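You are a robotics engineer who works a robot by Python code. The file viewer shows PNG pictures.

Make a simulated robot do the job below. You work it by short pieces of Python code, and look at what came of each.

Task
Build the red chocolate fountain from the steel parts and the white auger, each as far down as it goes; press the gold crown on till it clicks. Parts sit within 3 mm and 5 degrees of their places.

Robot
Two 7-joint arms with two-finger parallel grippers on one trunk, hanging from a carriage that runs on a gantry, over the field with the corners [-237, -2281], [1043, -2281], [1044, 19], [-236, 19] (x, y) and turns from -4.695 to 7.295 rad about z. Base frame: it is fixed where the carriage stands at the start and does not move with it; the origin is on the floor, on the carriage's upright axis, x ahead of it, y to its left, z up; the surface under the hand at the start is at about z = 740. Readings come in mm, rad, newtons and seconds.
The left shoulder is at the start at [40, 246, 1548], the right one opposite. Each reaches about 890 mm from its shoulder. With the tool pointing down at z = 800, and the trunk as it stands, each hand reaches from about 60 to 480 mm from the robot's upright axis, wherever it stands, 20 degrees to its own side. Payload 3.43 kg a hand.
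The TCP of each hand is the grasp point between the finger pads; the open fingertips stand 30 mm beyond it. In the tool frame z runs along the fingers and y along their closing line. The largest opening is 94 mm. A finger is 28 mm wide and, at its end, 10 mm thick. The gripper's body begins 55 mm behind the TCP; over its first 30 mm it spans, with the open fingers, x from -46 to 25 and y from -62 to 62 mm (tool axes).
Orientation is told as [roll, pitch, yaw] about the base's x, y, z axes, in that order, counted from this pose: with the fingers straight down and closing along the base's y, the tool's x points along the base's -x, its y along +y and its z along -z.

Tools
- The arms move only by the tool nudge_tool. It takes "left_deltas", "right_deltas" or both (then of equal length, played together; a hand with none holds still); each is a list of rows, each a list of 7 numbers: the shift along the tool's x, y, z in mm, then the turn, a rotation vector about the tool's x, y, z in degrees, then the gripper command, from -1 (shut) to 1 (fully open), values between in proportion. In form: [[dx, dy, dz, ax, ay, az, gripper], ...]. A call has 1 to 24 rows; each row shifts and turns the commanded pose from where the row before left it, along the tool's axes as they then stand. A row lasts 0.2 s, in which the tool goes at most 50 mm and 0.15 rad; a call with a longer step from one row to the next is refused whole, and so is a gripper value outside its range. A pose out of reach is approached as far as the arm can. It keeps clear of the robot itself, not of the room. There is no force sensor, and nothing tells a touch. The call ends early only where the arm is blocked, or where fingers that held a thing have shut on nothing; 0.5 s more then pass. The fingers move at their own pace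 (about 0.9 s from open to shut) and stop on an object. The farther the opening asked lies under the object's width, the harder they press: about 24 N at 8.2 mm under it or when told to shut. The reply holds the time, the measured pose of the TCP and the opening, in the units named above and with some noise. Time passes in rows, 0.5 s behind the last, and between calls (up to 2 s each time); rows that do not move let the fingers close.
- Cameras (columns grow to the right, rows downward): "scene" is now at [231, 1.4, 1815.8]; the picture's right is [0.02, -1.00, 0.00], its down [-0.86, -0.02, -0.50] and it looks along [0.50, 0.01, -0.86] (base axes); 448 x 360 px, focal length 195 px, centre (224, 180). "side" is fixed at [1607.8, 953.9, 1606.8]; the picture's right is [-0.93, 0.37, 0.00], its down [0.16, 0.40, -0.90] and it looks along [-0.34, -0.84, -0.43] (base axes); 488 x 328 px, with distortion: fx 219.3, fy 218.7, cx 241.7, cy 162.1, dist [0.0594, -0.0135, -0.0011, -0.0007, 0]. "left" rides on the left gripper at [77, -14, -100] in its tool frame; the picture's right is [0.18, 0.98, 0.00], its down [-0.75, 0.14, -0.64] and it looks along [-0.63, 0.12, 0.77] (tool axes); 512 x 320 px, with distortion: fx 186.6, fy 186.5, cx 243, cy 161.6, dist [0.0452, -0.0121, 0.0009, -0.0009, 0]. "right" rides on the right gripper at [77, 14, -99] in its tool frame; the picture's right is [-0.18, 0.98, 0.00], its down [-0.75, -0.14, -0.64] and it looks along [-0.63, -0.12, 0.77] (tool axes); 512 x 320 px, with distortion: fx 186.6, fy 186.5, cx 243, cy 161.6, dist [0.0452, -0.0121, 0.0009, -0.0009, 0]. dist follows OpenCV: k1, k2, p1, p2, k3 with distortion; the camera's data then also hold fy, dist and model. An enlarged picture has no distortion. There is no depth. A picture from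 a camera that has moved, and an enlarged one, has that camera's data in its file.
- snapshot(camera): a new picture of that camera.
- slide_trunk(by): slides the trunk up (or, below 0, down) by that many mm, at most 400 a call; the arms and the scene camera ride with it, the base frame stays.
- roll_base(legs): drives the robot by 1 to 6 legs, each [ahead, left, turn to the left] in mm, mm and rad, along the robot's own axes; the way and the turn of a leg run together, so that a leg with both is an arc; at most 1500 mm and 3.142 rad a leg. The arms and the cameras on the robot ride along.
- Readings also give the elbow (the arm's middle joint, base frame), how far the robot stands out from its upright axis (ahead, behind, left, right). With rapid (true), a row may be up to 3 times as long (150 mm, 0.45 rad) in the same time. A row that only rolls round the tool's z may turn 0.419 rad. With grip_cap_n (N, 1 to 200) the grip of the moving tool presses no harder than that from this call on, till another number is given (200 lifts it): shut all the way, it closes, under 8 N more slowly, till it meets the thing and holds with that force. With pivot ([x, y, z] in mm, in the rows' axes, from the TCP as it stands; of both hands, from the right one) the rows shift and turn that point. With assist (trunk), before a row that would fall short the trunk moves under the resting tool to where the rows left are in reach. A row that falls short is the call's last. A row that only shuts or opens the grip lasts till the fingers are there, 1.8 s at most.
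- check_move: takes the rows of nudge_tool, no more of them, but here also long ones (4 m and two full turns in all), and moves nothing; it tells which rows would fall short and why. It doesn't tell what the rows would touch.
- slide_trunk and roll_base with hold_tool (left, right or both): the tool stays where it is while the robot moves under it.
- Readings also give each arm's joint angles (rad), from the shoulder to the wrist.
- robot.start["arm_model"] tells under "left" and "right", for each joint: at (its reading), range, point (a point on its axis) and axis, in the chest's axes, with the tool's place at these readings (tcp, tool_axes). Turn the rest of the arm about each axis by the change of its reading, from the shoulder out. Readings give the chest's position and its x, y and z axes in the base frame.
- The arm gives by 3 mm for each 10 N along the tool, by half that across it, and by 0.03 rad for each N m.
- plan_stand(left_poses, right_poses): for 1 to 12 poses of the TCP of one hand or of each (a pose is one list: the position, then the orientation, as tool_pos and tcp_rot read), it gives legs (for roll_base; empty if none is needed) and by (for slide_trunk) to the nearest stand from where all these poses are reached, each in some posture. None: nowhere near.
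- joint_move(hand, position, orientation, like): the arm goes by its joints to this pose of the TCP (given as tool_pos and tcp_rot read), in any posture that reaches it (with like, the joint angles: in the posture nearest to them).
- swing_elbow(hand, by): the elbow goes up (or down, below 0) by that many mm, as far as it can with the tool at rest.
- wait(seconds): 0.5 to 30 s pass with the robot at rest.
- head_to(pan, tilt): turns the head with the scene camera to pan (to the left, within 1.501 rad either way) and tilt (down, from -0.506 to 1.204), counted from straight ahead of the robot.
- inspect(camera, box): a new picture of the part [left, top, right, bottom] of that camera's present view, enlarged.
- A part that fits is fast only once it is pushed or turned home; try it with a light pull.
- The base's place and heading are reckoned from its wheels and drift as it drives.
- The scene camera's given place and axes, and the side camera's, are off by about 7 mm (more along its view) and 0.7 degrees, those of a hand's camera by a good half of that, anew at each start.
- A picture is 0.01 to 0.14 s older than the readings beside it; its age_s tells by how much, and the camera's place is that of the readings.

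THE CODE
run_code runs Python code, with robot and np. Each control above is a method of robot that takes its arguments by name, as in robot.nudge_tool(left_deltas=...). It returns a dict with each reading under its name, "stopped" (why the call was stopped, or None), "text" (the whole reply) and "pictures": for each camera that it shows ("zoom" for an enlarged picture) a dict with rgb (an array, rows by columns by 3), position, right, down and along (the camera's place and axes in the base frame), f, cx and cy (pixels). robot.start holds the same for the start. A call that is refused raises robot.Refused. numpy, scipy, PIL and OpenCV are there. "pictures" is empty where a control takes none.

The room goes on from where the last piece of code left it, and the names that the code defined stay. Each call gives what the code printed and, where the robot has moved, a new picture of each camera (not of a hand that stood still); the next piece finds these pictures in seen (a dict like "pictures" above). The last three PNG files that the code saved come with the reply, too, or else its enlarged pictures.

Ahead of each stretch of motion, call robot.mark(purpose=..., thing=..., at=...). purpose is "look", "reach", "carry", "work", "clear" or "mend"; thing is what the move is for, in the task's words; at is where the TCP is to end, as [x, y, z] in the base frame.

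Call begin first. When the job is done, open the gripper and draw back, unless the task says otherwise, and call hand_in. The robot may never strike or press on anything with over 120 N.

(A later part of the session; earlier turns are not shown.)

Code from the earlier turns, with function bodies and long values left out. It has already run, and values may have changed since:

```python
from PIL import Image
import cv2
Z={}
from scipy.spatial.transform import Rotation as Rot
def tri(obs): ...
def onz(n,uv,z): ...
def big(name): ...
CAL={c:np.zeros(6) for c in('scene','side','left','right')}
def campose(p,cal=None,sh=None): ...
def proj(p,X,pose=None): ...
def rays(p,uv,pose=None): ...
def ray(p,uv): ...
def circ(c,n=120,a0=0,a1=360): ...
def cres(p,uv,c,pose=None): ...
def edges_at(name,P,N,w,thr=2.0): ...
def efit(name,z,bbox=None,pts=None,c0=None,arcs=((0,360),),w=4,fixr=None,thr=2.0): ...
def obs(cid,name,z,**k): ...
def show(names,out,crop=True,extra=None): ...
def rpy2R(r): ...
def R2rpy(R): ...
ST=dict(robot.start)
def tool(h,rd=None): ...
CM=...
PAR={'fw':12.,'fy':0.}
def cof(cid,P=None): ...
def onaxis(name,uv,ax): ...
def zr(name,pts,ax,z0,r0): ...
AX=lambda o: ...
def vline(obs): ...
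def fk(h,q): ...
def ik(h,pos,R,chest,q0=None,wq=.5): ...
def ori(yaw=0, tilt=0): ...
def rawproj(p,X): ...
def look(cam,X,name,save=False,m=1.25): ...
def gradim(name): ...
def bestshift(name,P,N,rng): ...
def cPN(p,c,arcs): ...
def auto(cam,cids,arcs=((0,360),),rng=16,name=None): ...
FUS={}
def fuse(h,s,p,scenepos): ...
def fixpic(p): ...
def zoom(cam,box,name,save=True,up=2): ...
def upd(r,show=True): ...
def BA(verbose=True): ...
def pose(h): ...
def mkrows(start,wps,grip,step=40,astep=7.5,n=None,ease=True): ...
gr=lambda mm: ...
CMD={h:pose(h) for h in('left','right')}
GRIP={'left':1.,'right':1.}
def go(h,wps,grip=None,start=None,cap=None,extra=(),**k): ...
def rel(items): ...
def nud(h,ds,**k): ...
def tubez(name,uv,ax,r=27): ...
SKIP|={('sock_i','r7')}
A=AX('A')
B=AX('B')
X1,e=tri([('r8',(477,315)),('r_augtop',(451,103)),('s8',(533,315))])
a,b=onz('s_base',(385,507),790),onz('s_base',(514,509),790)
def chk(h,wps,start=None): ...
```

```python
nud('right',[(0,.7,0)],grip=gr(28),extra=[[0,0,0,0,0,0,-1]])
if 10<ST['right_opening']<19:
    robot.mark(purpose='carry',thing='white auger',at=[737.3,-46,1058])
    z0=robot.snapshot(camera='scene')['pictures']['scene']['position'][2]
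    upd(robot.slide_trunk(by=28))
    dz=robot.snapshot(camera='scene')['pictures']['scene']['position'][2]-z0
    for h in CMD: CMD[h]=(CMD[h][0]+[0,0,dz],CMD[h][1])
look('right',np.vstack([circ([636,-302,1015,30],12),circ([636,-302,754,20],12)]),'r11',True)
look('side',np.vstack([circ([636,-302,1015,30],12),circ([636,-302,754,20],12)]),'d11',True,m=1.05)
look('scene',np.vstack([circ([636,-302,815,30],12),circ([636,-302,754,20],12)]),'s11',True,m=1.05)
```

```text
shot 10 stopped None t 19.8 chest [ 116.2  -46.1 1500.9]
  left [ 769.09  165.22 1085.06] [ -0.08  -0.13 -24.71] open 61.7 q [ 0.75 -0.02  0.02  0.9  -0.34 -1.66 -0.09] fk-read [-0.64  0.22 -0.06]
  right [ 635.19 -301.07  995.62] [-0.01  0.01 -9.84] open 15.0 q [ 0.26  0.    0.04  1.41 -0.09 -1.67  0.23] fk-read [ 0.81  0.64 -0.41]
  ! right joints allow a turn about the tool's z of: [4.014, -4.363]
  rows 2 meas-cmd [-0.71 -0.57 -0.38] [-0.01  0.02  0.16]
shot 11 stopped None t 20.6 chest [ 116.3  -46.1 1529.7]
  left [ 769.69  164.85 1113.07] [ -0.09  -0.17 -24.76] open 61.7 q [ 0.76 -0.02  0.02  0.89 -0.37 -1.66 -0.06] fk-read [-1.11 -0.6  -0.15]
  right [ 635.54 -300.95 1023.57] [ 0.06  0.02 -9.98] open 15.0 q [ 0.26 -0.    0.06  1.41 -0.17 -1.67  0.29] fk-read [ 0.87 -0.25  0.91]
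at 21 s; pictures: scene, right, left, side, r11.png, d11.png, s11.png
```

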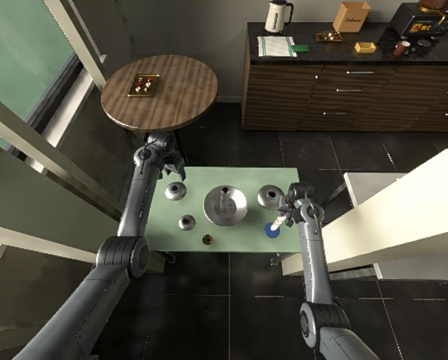

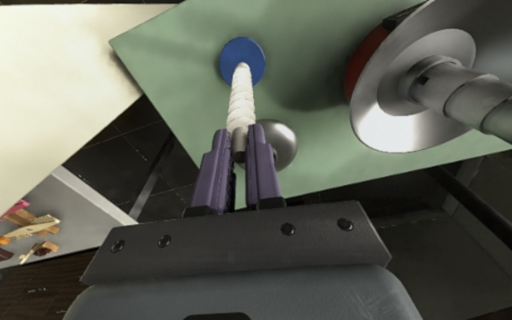

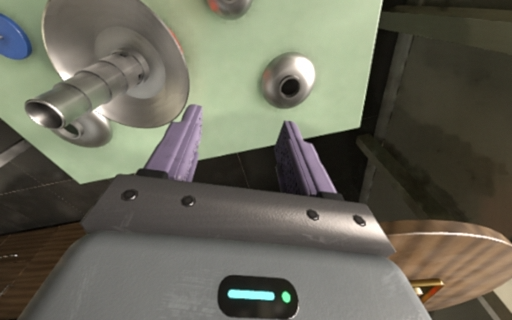

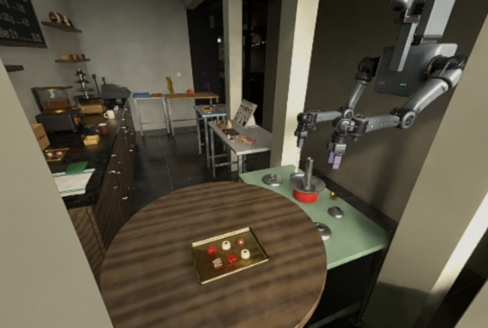

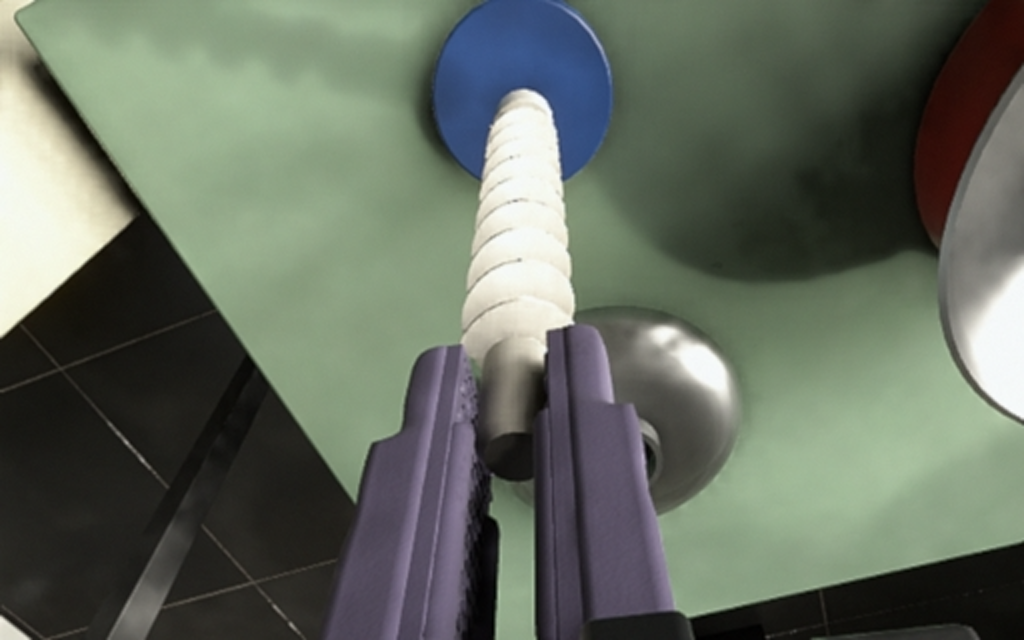

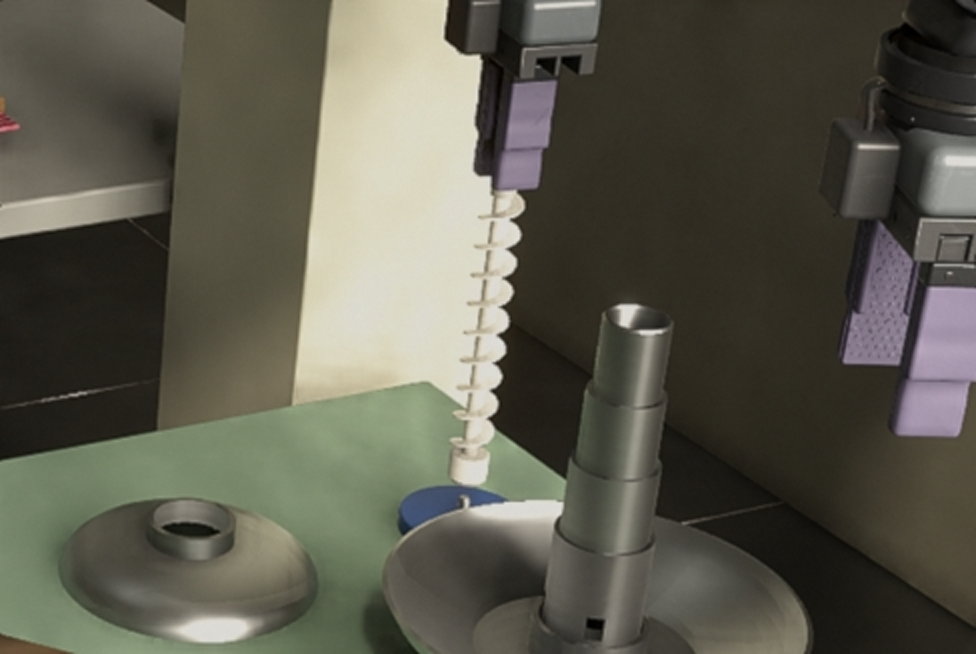

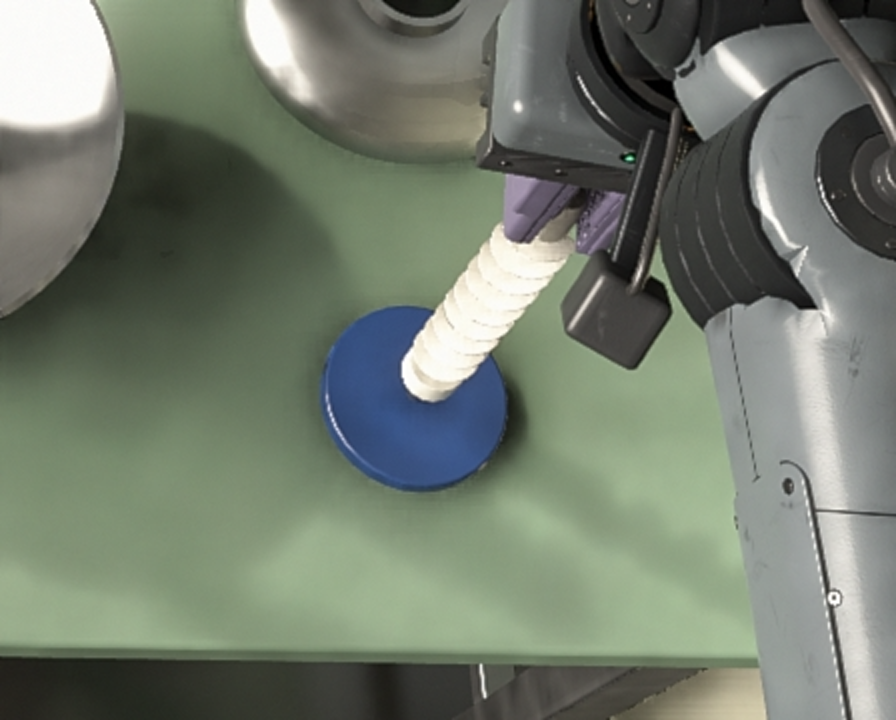

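```python
CMD['right']=(np.array([635.5,-301,1023.8]),ori(-10))
wps=[([705,-278,1120],ori(0)),([762,-200,1230],ori(12)),([755,-110,1280],ori(22)),([739,-54,1281],ori(27)),([737.3,-46.1,1273],ori(27.5))]
c=robot.check_move(right_deltas=mkrows(CMD['right'],wps,-1,step=32))['text'];print(c)
if c.startswith('every'):
    go('right',wps,-1,step=32)
    X=np.vstack([circ([*B,1010,22],24),circ([*B,1055,15],24)])
    look('left',X,'l12',True,m=1.1);look('side',X,'d12',True);look('right',X,'r12',True);look('scene',X,'s12')
```

```text
right hand would fall short: row 9, 10, 11, 12 (row 9: the arm would meet the robot's body; short by 10.0 mm and 0.017 rad; another posture of the arm reaches the last pose; with assist the robot looks for a place from which the rows are in reach)
at 21 s; pictures: scene, side
```

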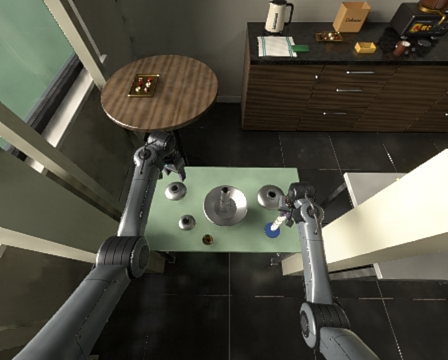

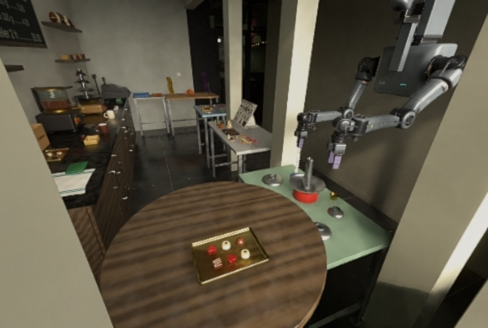

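```python
def augpath(y1,y2,y3,y4,bulge=0):
    return [([715+bulge,-278,1110],ori(y1)),([775+bulge,-205,1215],ori(y2)),([762+bulge/2,-110,1278],ori(y3)),([740,-54,1280],ori(y4)),([737.3,-46.1,1273],ori(y4))]
for ys in[(0,12,22,27.5,0),(0,12,22,27.5,20),(-10,-10,-10,-10,0),(-25,-45,-58,-62.5,0),(-25,-45,-58,-62.5,-12)]:
    w=augpath(*ys);rows=mkrows(CMD['right'],w,-1,step=32)
    rows+=mkrows(w[-1],[([737.3,-46.1,1055],w[-1][1])],-1,step=45)
    print(ys,len(rows),robot.check_move(right_deltas=rows)['text'])
```

```text
(0, 12, 22, 27.5, 0) 23 every row is in reach
(0, 12, 22, 27.5, 20) 23 every row is in reach
(-10, -10, -10, -10, 0) 23 every row is in reach
(-25, -45, -58, -62.5, 0) 23 every row is in reach
(-25, -45, -58, -62.5, -12) 22 every row is in reach
at 21 s; pictures: scene, side
```

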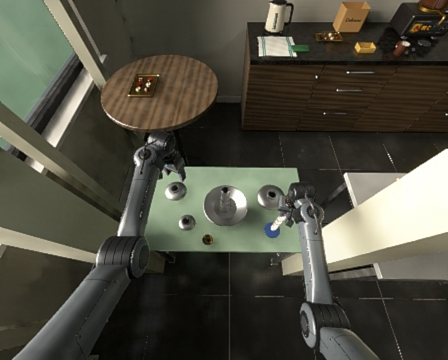

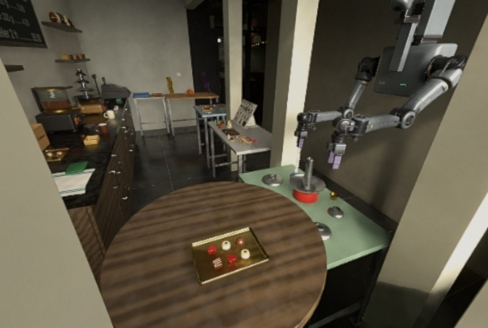

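```python
wps=augpath(-10,-10,-10,-10,6)
go('right',wps,-1,step=32)
X=np.vstack([circ([*B,1010,22],24),circ([*B,1055,15],24)])
look('left',X,'l12',True,m=1.1);look('side',X,'d12',True);look('right',X,'r12',True);look('scene',X,'s12')
```

```text
shot 12 stopped None t 24.1 chest [ 116.2  -46.1 1528.7]
  left [ 769.56  164.91 1113.11] [ -0.09  -0.14 -24.76] open 61.7 q [ 0.76 -0.02  0.02  0.89 -0.37 -1.66 -0.06] fk-read [-0.57 -0.22  0.61]
  right [ 736.01  -46.38 1272.25] [-0.    0.04 -9.86] open 15.0 q [ 0.87 -0.31 -0.26  1.07  0.02 -1.98  0.56] fk-read [ 0.96 -0.38 -0.58]
  ! right joints allow a turn about the tool's z of: [2.967, -0.175]
  rows 16 meas-cmd [-1.29 -0.28 -0.75] [0.01 0.04 0.14]
at 24 s; pictures: scene, right, side, l12.png, d12.png, r12.png
```

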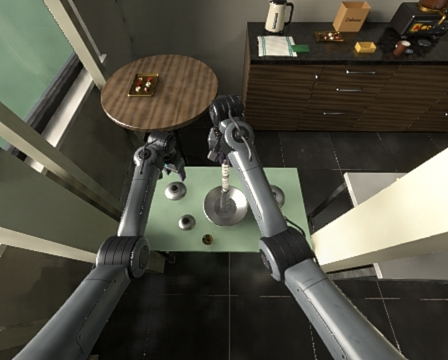

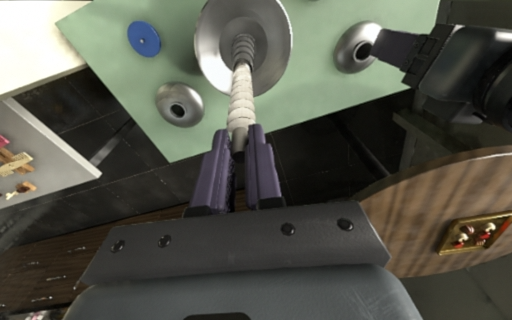

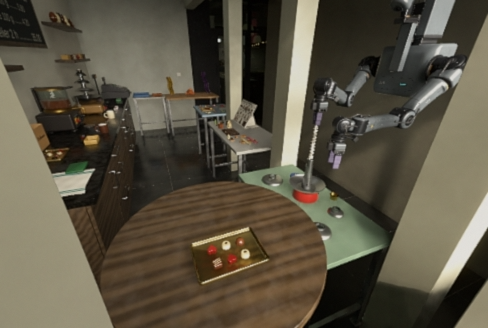

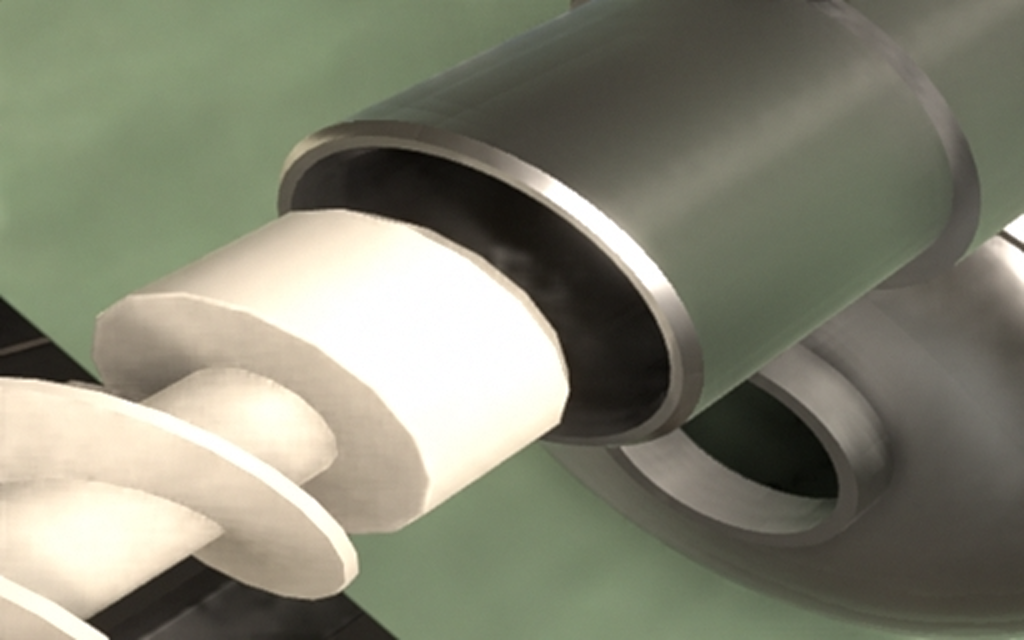

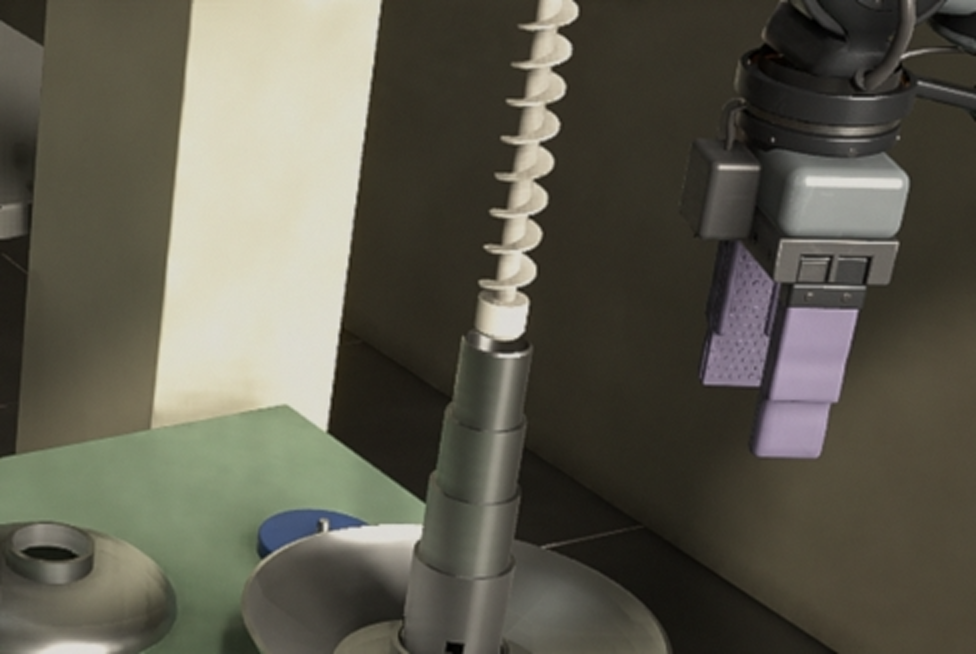

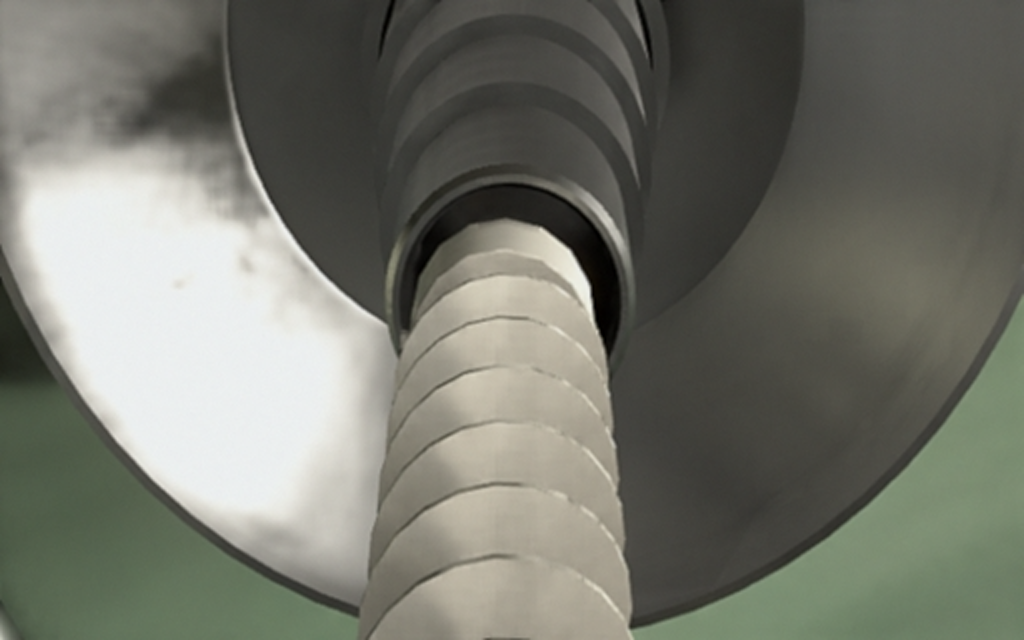

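```python
a1=obs('F_i','l12',1023,pts=[(293,200),(320,158),(380,147),(480,172),(580,233),(650,315),(671,380),(640,425)],arcs=((10,250),))
b1=obs('hub','l12',1049,pts=[(97,320),(130,296),(200,301),(330,359),(410,440),(428,490),(400,530)],arcs=((0,190),),fixr=12.4)
c1=obs('hubb','l12',1032,pts=[(300,210),(340,210),(430,231),(520,288),(560,345),(569,390)],arcs=((10,170),),fixr=12.4)
a2=obs('F_i','r12',1023,pts=[(400,310),(420,240),(470,194),(515,185),(580,211),(615,265),(621,310)],arcs=((90,270),))
b2=obs('hub','r12',1049,pts=[(445,272),(470,256),(505,251),(540,259),(570,283)],arcs=((120,220),),fixr=12.4)
c2=obs('hubb','r12',1032,pts=[(420,275),(443,243),(472,223),(505,219),(540,227),(570,250),(588,280)],arcs=((95,245),),fixr=12.4)
F=np.array([737.3,-46.1,1023])
rel([('l12',b1,a1,F),('r12',b2,a2,F)]);rel([('l12',c1,a1,F),('r12',c2,a2,F)])
auto('right',['floor'],name='r12',arcs=((20,100),(240,320)))
auto('right',['L_i','L_o'])
CM['F_i']=('F','zF');BA()
```

```text
F_i l12 [ 737.17  -46.71 1023.     15.97] 53 0.25
hub l12 [ 736.27  -45.7  1049.     12.4 ] 36 0.68
hubb l12 [ 735.71  -44.53 1032.     12.4 ] 16 0.61
F_i r12 [ 736.59  -46.31 1023.     15.86] 43 0.22
hub r12 [ 735.81  -47.07 1049.     12.4 ] 15 0.59
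hubb r12 [ 735.5   -46.91 1032.     12.4 ] 31 0.69
centre [ 736.79  -46.99 1047.64] resid [0.06, 0.07]
centre [ 736.54  -46.92 1029.65] resid [0.18, 0.21]
floor r12 [736.97 -46.39 815.45  61.89] 32 0.25
L_i right12_L_i [ 835.07 -317.43  780.52   24.33] 90 0.2
L_o right12_L_i [ 835.06 -317.36  780.52   28.45] 86 0.34
   r_f2 [ 0.99 -4.77]
cost 52.381909496976405
fw=13.8(0.1), fy=0.7(0.2), xB=737.4(0.5), yB=-45.8(0.2), zsock=837.5(0.7), rsock_o=32.0(0.1), rsock_i=28.4(0.0), zfloor=815.5(0.7), rfloor=61.9(0.1), xC=574.1(0.4), yC=44.9(0.3), zC=771.4(0.8), rcrown_o=28.0(0.0), rcrown_i=24.9(0.0), xL=835.2(0.6), yL=-316.9(0.3), zL=780.5(0.8), rL_i=24.4(0.0), rL_o=28.4(0.0), xM=867.4(0.6), yM=255.1(0.4), zM=777.5(0.8), rM_i=21.3(0.0), rM_o=25.4(0.1), xS=671.8(0.5), yS=167.0(0.3), zS=774.3(0.8), rS_i=18.3(0.1), rS_o=22.4(0.1), xT=717.8(0.6), yT=388.3(0.4), zT=946.1(0.9), rT_top=18.0(0.1), zT3=903.8(1.1), rT3=21.0(0.1), rT3i=18.0(0.1), zT2=862.1(1.3), rT2=24.0(0.1), rT2i=21.0(0.1), zT1=818.5(1.5), rT1=26.9(0.1), rT1i=24.0(0.1), xA=635.9(0.5), yA=-301.1(0.3), zA=986.2(0.8), rA_top=6.0(0.1), xF=736.9(0.4), yF=-45.9(0.3), zF=1023.4(0.7), rF_i=15.9(0.0)
{'scene': array([  1.8 ,  -1.81,  -7.56, -12.37,   0.11,   4.9 ]), 'side': array([-2.07,  3.56,  3.85, -3.9 ,  5.58, -3.64]), 'left': array([ 0.74,  3.14, -1.41, -2.59,  2.72,  2.96]), 'right': array([ 2.41, -5.72, -2.21,  3.91, -1.94, -3.12])}
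{('left', 12): array([ 0.02, -0.14,  0.04,  0.11,  0.05,  0.12]), ('right', 12): array([ 0.24,  0.16,  0.05, -0.05,  0.18,  0.67])}
at 24 s; pictures: 204_zoom.png
```

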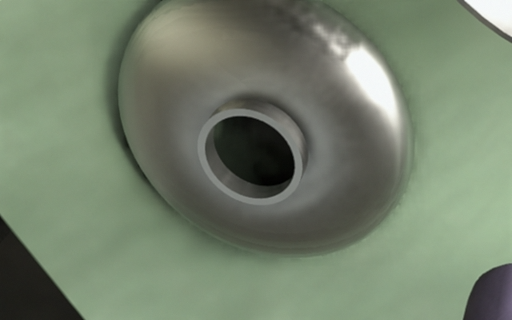

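```python
angs=[np.degrees(np.arctan2(*(onz('r12',uv,1032)[:2]-c2[:2])[::-1])) for uv in[(443,243),(472,223),(505,219),(540,227),(570,250)]]
print(np.array(angs),(np.array(angs)+126.7+11.25)%22.5-11.25)
p,R=CMD['right'];q=p+[.5,.8,0]
go('right',[([q[0],q[1],1268],R),([q[0],q[1],1222],R)],-1,step=12)
d=pose('right')[0]-CMD['right'][0]
if abs(d[2]+.7)<1.6:
    wps=[([q[0],q[1],1170],ori(-2)),([q[0],q[1],1100],ori(26)),([q[0],q[1],1076],ori(27.5))]
    c=robot.check_move(right_deltas=mkrows(CMD['right'],wps,-1,step=18))['text'];print(c)
    if c.startswith('every'): go('right',wps,-1,step=18)
look('left',X,'l14',True,m=1.5);look('right',X,'r14',True,m=2)
look('side',np.vstack([circ([*B,816,33],24),circ([*B,1080,33],24)]),'d14',True,m=1.05)
```

```text
[-160.43  177.22  155.91  133.21  110.3 ] [-11.23 -11.08  -9.89 -10.09 -10.5 ]
shot 13 stopped None t 25.8 chest [ 116.2  -46.1 1528.7]
  left [ 769.57  164.91 1113.09] [ -0.09  -0.14 -24.76] open 61.7 q [ 0.76 -0.02  0.02  0.89 -0.37 -1.66 -0.06] fk-read [-0.58 -0.21  0.66]
  right [ 738.09  -44.3  1221.95] [ 0.07  0.   -9.89] open 15.0 q [ 0.83 -0.3  -0.28  1.01  0.02 -1.87  0.56] fk-read [ 0.79 -0.36  0.06]
  ! right joints allow a turn about the tool's z of: [3.491, -0.349]
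  rows 6 meas-cmd [ 0.29  1.   -0.05] [ 0.07 -0.01  0.11]
every row is in reach
shot 14 stopped None t 28.1 chest [ 116.2  -46.1 1528.6]
  left [ 769.31  164.61 1112.91] [ -0.09  -0.14 -24.76] open 61.7 q [ 0.76 -0.02  0.02  0.89 -0.37 -1.66 -0.06] fk-read [-0.07  0.38  0.82]
  right [ 737.07  -45.81 1075.09] [ 0.12 -0.08 27.32] open 15.0 q [ 0.82 -0.27 -0.27  0.62 -0.25 -1.47  0.15] fk-read [ 0.16 -0.4  -0.33]
  ! right joints allow a turn about the tool's z of: [1.571, -3.665]
  rows 10 meas-cmd [-0.73 -0.51 -0.91] [ 0.14 -0.02 -0.18]
at 28 s; pictures: scene, right, side, l14.png, r14.png, d14.png
```

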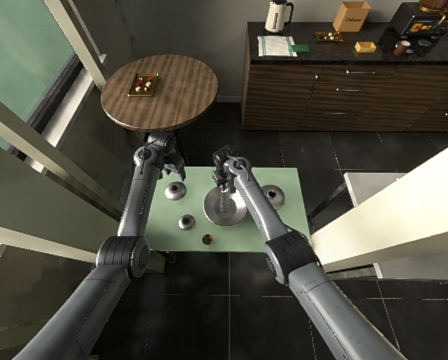

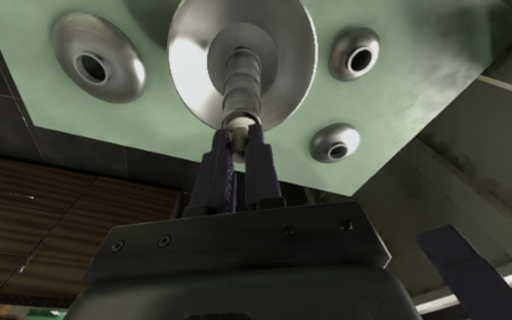

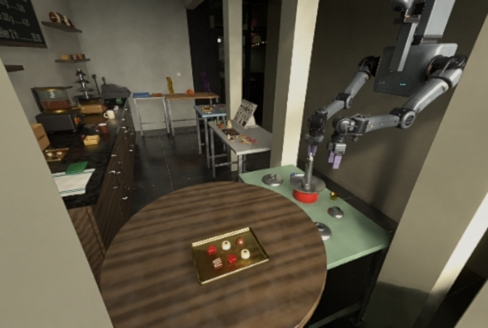

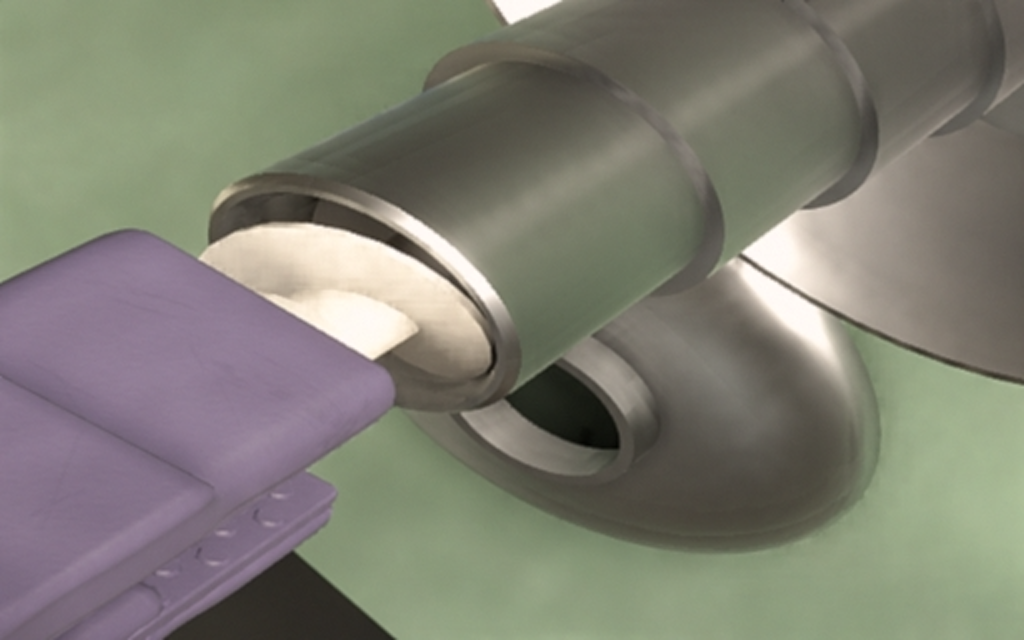

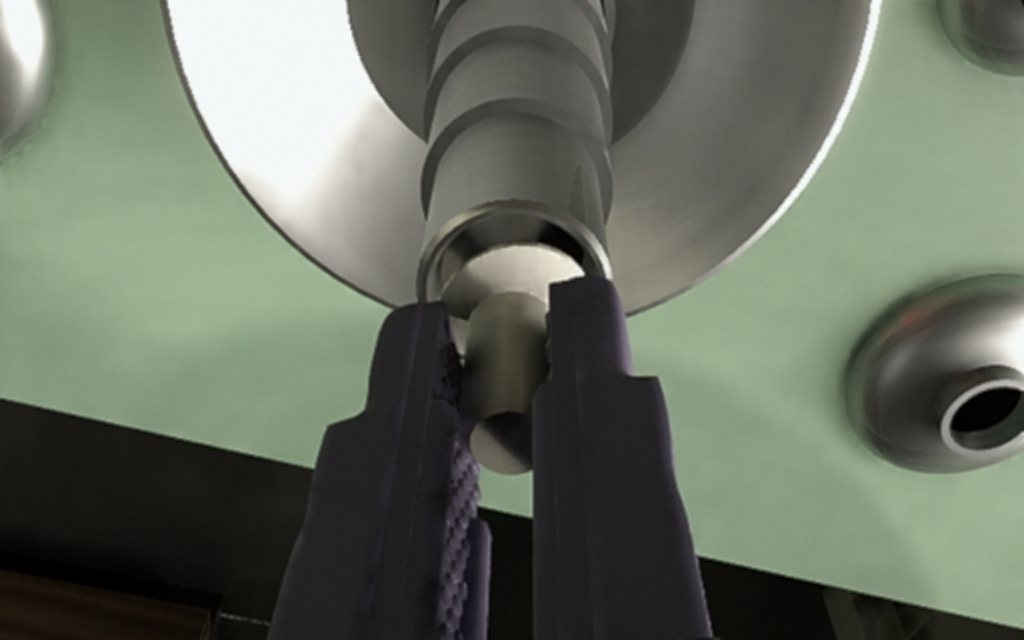

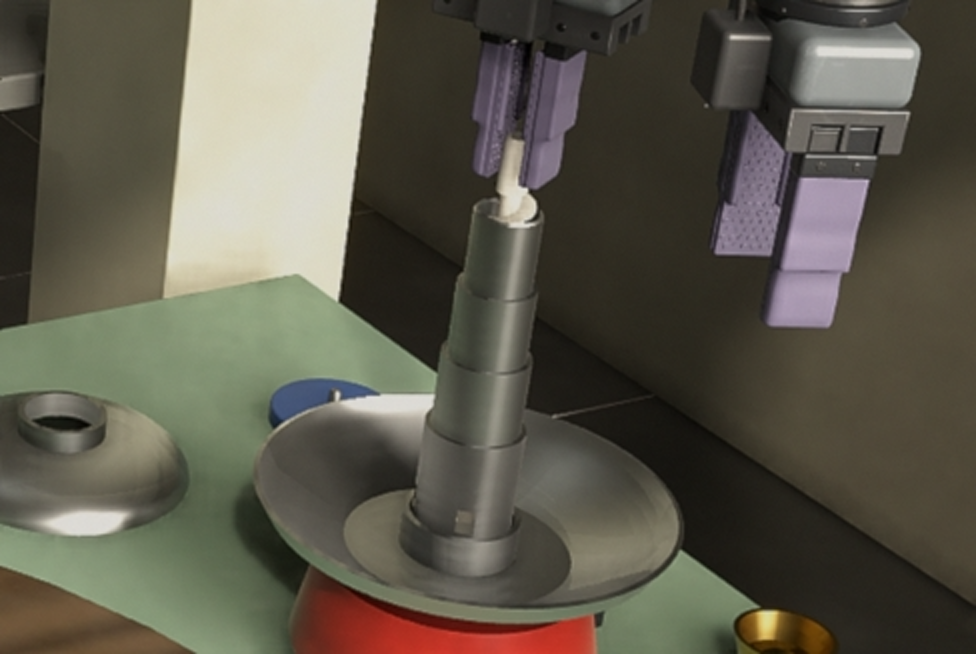

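```python
robot.mark(purpose='work',thing='white auger',at=[737.3,-46,1058])
nud('right',[(0,0,-9)],step=4)
look('right',X,'r15',True,m=2)
def intool(h,X): t,R=pose(h);return R.T@(X-t)
def toolray(n,uv):
    p=Z[n];t,R=FUS[(p['cam'],p['shot'])];o,d=rays(p,uv,campose(p,CAL,{}));return R.T@(o-t),R.T@d[0]
for n,uv in(('r14',(515,474)),('r11',(515,481))):
    o,d=toolray(n,uv);print(n,o+d*(-6-o[0])/d[0])
```

```text
shot 15 stopped None t 29.2 chest [ 116.2  -46.1 1528.7]
  left [ 769.39  164.6  1113.01] [ -0.1   -0.14 -24.76] open 61.7 q [ 0.76 -0.02  0.02  0.89 -0.37 -1.66 -0.06] fk-read [-0.23  0.4   0.81]
  right [ 737.5   -45.89 1066.84] [ 0.14  0.03 27.3 ] open 15.0 q [ 0.84 -0.27 -0.27  0.56 -0.23 -1.44  0.14] fk-read [ 1.22 -0.04  0.3 ]
  ! right joints allow a turn about the tool's z of: [1.571, -3.491]
  rows 4 meas-cmd [-0.3  -0.59 -0.16] [ 0.11  0.09 -0.2 ]
r14 [-6.   -0.5   9.27]
r11 [-6.   -1.4   9.59]
at 29 s; pictures: scene, right, side, r15.png
```

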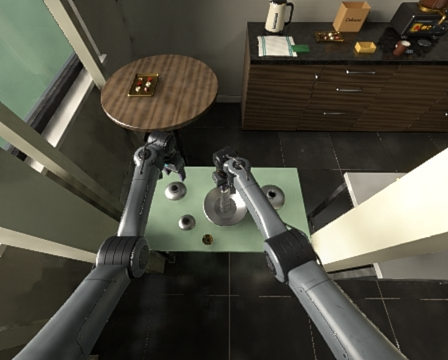

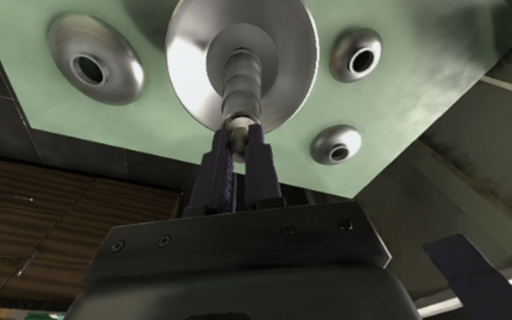

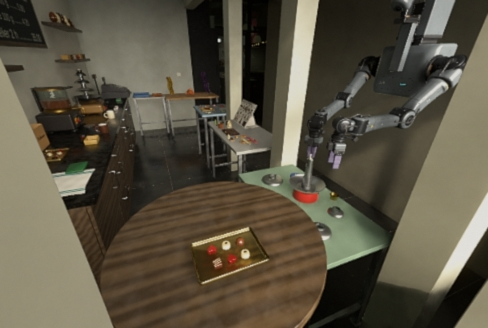

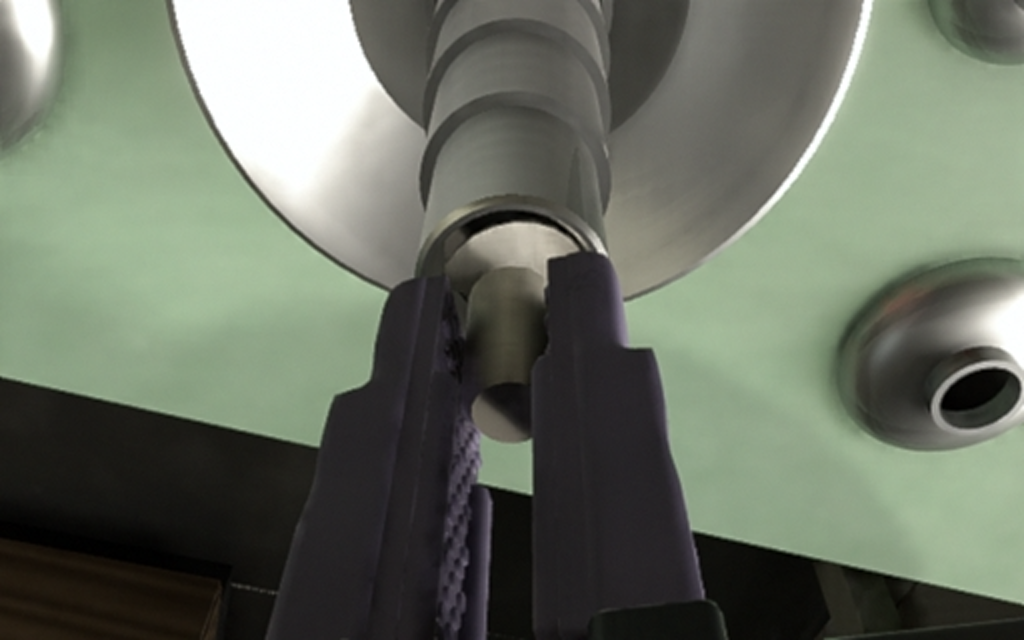

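```python
o,d=toolray('r15',(515,443));s=o+d*(-6-o[0])/d[0];print(s)
if s[2]>8:
    nud('right',[(0,0,-11)],step=4)
    look('right',X,'r16',True,m=2);look('left',X,'l16',True,m=1.5)
    look('side',np.vstack([circ([*B,816,33],24),circ([*B,1080,33],24)]),'d16',True,m=1.05)
```

```text
[-6.   -0.51  9.09]
shot 16 stopped None t 30.2 chest [ 116.4  -46.1 1529. ]
  left [ 769.79  164.91 1112.97] [ -0.09  -0.16 -24.76] open 61.7 q [ 0.76 -0.02  0.02  0.89 -0.37 -1.66 -0.06] fk-read [-0.6  -0.3   0.07]
  right [ 738.9   -45.65 1059.3 ] [ 0.11  0.04 27.41] open 15.0 q [ 0.87 -0.28 -0.28  0.5  -0.22 -1.4   0.13] fk-read [-0.14 -0.58 -0.77]
  ! right joints allow a turn about the tool's z of: [1.571, -3.491]
  rows 4 meas-cmd [ 1.1  -0.35  3.3 ] [ 0.08  0.08 -0.09]
at 30 s; pictures: scene, right, side, r16.png, l16.png, d16.png
```

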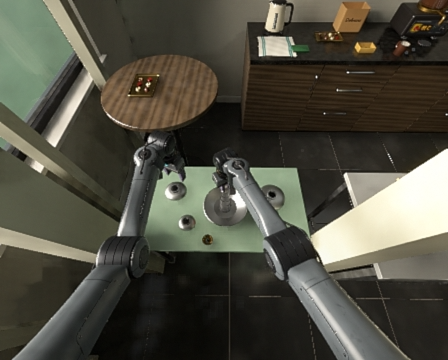

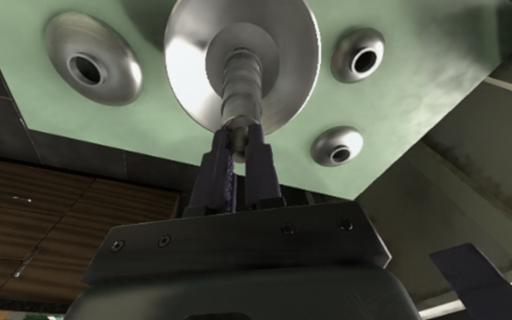

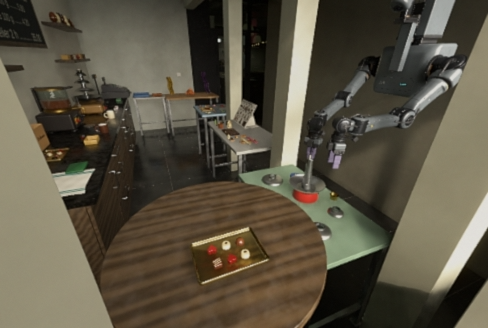

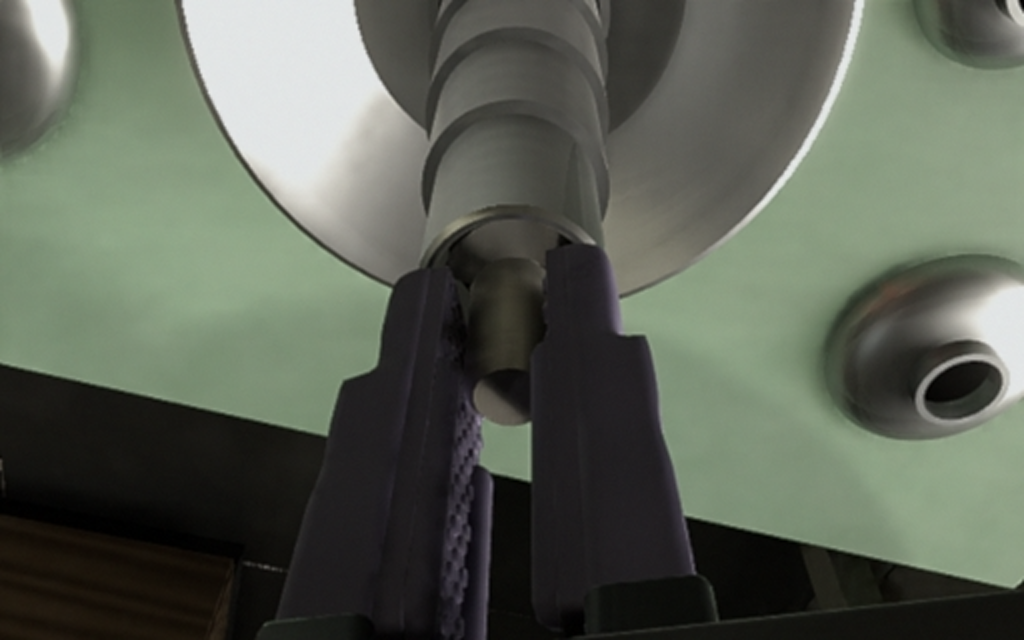

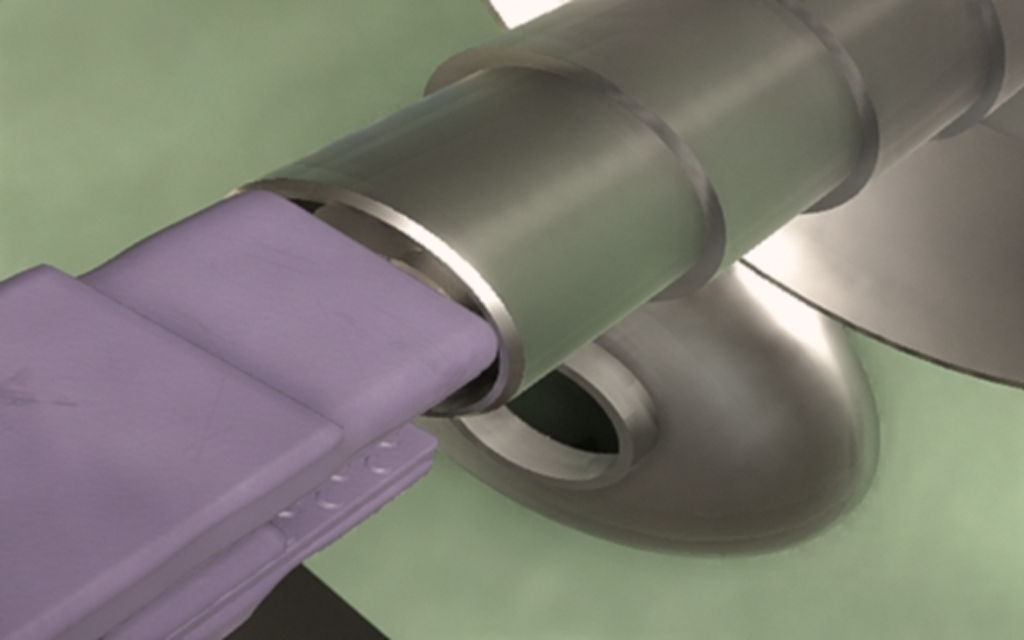

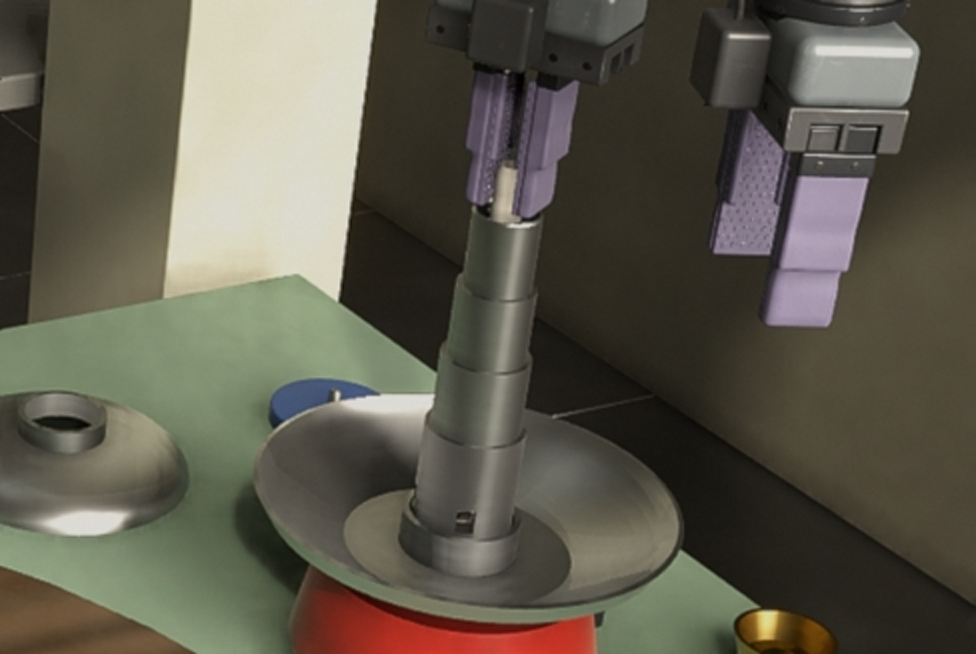

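```python
TILT=55
def tieroff(a,deep=11.5,beyond=2.5):
    a=np.radians(a);c=np.array([30*np.sin(a)-14*np.cos(a),0,-30*np.cos(a)-14*np.sin(a)])
    return ori(0,np.degrees(a)).T@(c+[-beyond,0,deep])   # collar top centre in tool axes
OFF=tieroff(TILT);print(OFF)
def tcpfor(c,R,off=None): return np.array(c,float)-R@(OFF if off is None else off)
L=cof('L_o')[:3];M=cof('M_o')[:3];S=cof('S_o')[:3];C=cof('crown_o')[:3];F=cof('F_i')[:3]
RL=ori(5,TILT);up=np.array([0,0,222.])
print(tcpfor(L,RL))
print(chk('right',[(CMD['right'][0]+[0,0,40],CMD['right'][1]),(tcpfor(L,RL)+up+[0,0,45],RL),(tcpfor(L,RL)+up,RL),(tcpfor([800,-200,1100],ori(10,TILT))+up,ori(10,TILT)),(tcpfor([*B,1105],ori(15,TILT))+up,ori(15,TILT)),(tcpfor([*B,905],ori(15,TILT))+up,ori(15,TILT))]))
for yaw in(-25,-35,-45): print(yaw,chk('left',[([770,165,z],ori(yaw)) for z in(1200,1220,1240,1260,1280)]))
print(chk('left',[(tcpfor(M,ori(0,50))+up,ori(0,50))]))
```

```text
[ 6.01  0.   21.36]
[ 821.25 -318.09  797.68]
every row is in reach
-25 left hand would fall short: row 3, 4, 5 (row 3: the arm would meet the robot's body; short by 9.0 mm and 0.0 rad; another posture of the arm reaches the last pose; with assist the robot looks for a place from which the rows are in reach)
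-35 left hand would fall short: row 4, 5 (row 4: the arm would meet the robot's body; short by 9.0 mm and 0.0 rad; another posture of the arm reaches the last pose; with assist the robot looks for a place from which the rows are in reach)
-45 left hand would fall short: row 5 (row 5: joint 6 at its end (1 is at the shoulder); short by 16.0 mm and 0.0 rad; another posture of the arm reaches the last pose; with assist the robot looks for a place from which the rows are in reach)
every row is in reach
at 30 s; pictures: scene, side
```

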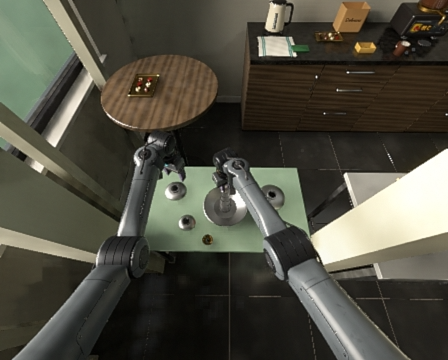

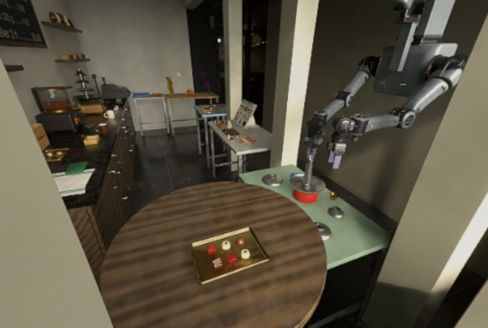

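```python
p,R=CMD['right']
tgt=tcpfor(L,RL)+up+[-5,0,50]
wr=[(p+[0,-2,38],R),(p+[22,-90,52],ori(20,12)),(tgt,RL)]
rr=[[0,0,0,0,0,0,gr(40)]]+mkrows(CMD['right'],wr,[gr(45),gr(80),gr(80)])
wl=[(CMD['left'][0],ori(-40))]
rl=[[0,0,0,0,0,0,GRIP['left']]]*4+mkrows(CMD['left'],wl,GRIP['left'],n=len(rr)-4)
c=robot.check_move(right_deltas=rr,left_deltas=rl)['text'];print(c,len(rr))
if c.startswith('every'):
    robot.mark(purpose='clear',thing='white auger',at=[float(v) for v in wr[0][0]])
    upd(robot.nudge_tool(right_deltas=rr[:1]),False)
    robot.mark(purpose='reach',thing='large steel tier',at=[float(v) for v in tcpfor(L,RL)])
    r=upd(robot.nudge_tool(right_deltas=rr[1:],left_deltas=rl[1:]));CMD['right']=wr[-1];CMD['left']=wl[-1];GRIP['right']=gr(80)
    look('left',X,'l18',True,m=1.3)
```

```text
every row is in reach 12
  ! right joints allow a turn about the tool's z of: [1.571, -3.491]
shot 18 stopped None t 33.9 chest [ 116.3  -46.1 1528.5]
  left [ 769.07  164.98 1113.09] [ -0.06  -0.29 -39.82] open 61.7 q [ 0.77 -0.02  0.04  0.87 -0.5  -1.65 -0.22] fk-read [-0.39  0.26  0.23]
  right [ 816.11 -317.6  1069.52] [  0.34 -55.15   4.84] open 80.1 q [ 0.36  0.15 -0.06  1.18 -0.19 -0.55  0.18] fk-read [ 0.07 -0.02  0.28]
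  ! left joints allow a turn about the tool's z of: [3.665, -4.887]
  ! right joints allow a turn about the tool's z of: [1.396, -5.236]
at 34 s; pictures: scene, right, left, side, l18.png
```

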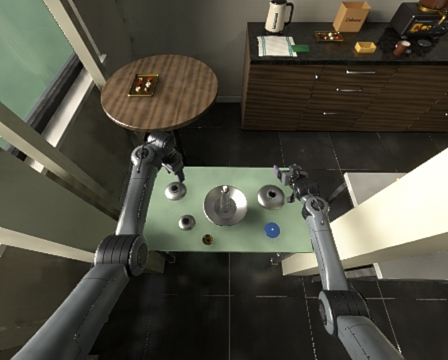

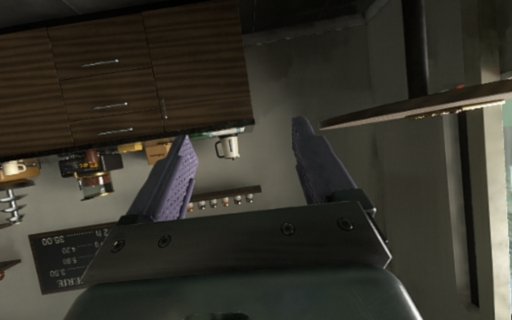

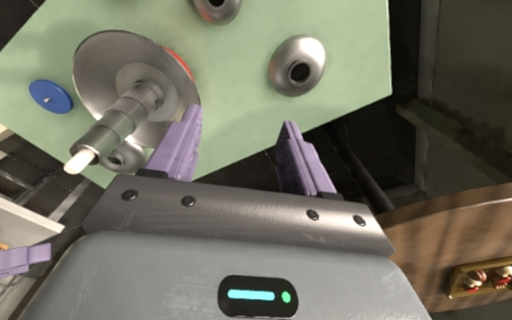

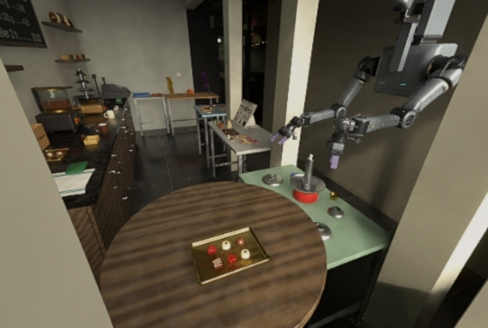

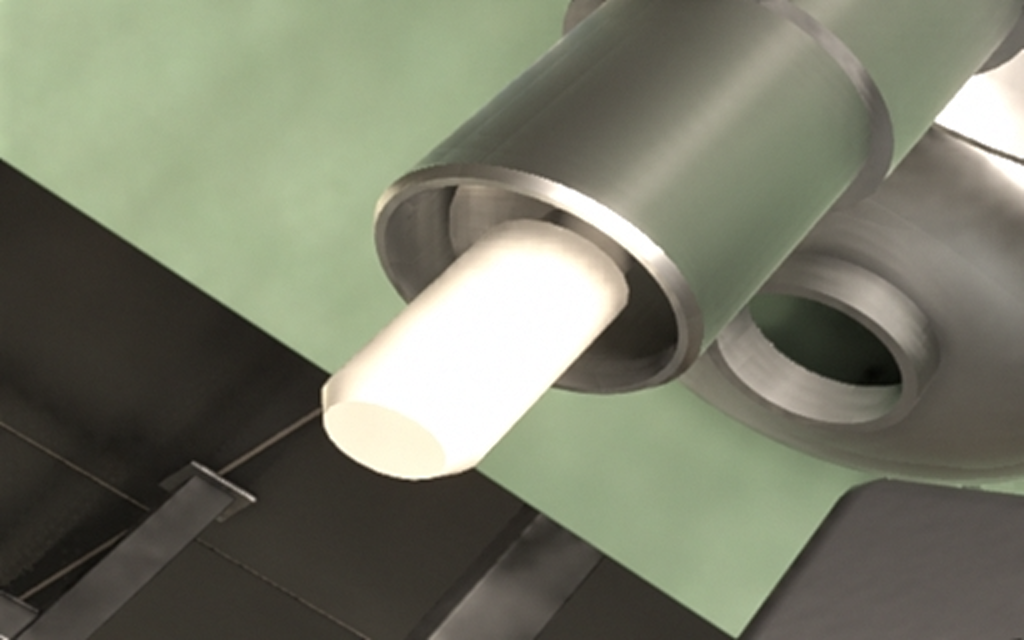

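```python
obs('F_i','l18',1023,pts=[(386,240),(410,197),(470,185),(560,209),(640,265),(679,330),(650,378)],arcs=((0,220),))
print('auger top',onaxis('l18',(385,440),AX('F')))
auto('left',['M_i','M_o'])
def slide(by,hold=None):
    k={'hold_tool':hold} if hold else {}
    z0=ST['trunk travel left (down, up)'][1]
    r=upd(robot.slide_trunk(by=by,**k));dz=z0-ST['trunk travel left (down, up)'][1];print('dz',dz)
    for h in CMD:
        if h!=hold and hold!='both': CMD[h]=(CMD[h][0]+[0,0,dz],CMD[h][1])
    return dz
d1=slide(-117,'left');slide(-222-d1)
XL=np.vstack([circ([*L,45],24),circ([L[0],L[1],760,45],24)])
look('right',XL,'r20',True);look('side',XL,'d20',True)
look('left',np.vstack([circ([*B,890,30],24),circ([*B,1000,30],24)]),'l20',True)
```

```text
F_i l18 [ 737.06  -46.42 1023.     15.95] 54 0.38
auger top (np.float64(1050.3), 0.1)
M_i left18_M_i [867.74 255.13 777.54  21.36] 88 0.31
M_o left18_M_i [867.72 255.11 777.54  25.41] 84 0.32
shot 19 stopped None t 34.9 chest [ 116.3  -46.1 1503. ]
  left [ 768.9   164.79 1113.59] [ -0.07  -0.3  -39.8 ] open 61.7 q [ 0.78 -0.04  0.09  0.93 -0.54 -1.73 -0.2 ] fk-read [-0.55 -0.37  0.13]
  right [ 815.58 -316.51 1043.31] [  0.42 -55.14   4.77] open 80.1 q [ 0.35  0.15 -0.05  1.18 -0.19 -0.55  0.18] fk-read [-0.37 -2.59 -1.08]
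  ! left hand out of reach, approached as far as the arm can: row 1
dz -26.0
shot 20 stopped None t 37.9 chest [ 116.3  -46.1 1305.8]
  left [769.01 164.85 917.59] [ -0.06  -0.27 -39.72] open 61.7 q [ 0.78 -0.04  0.09  0.93 -0.56 -1.73 -0.18] fk-read [-0.02 -0.48  0.39]
  right [ 816.21 -317.55  847.73] [  0.41 -55.15   4.82] open 80.1 q [ 0.36  0.15 -0.06  1.18 -0.19 -0.55  0.18] fk-read [ 0.25 -0.9   0.02]
dz -196.0
at 38 s; pictures: scene, right, left, side, r20.png, d20.png, l20.png
```

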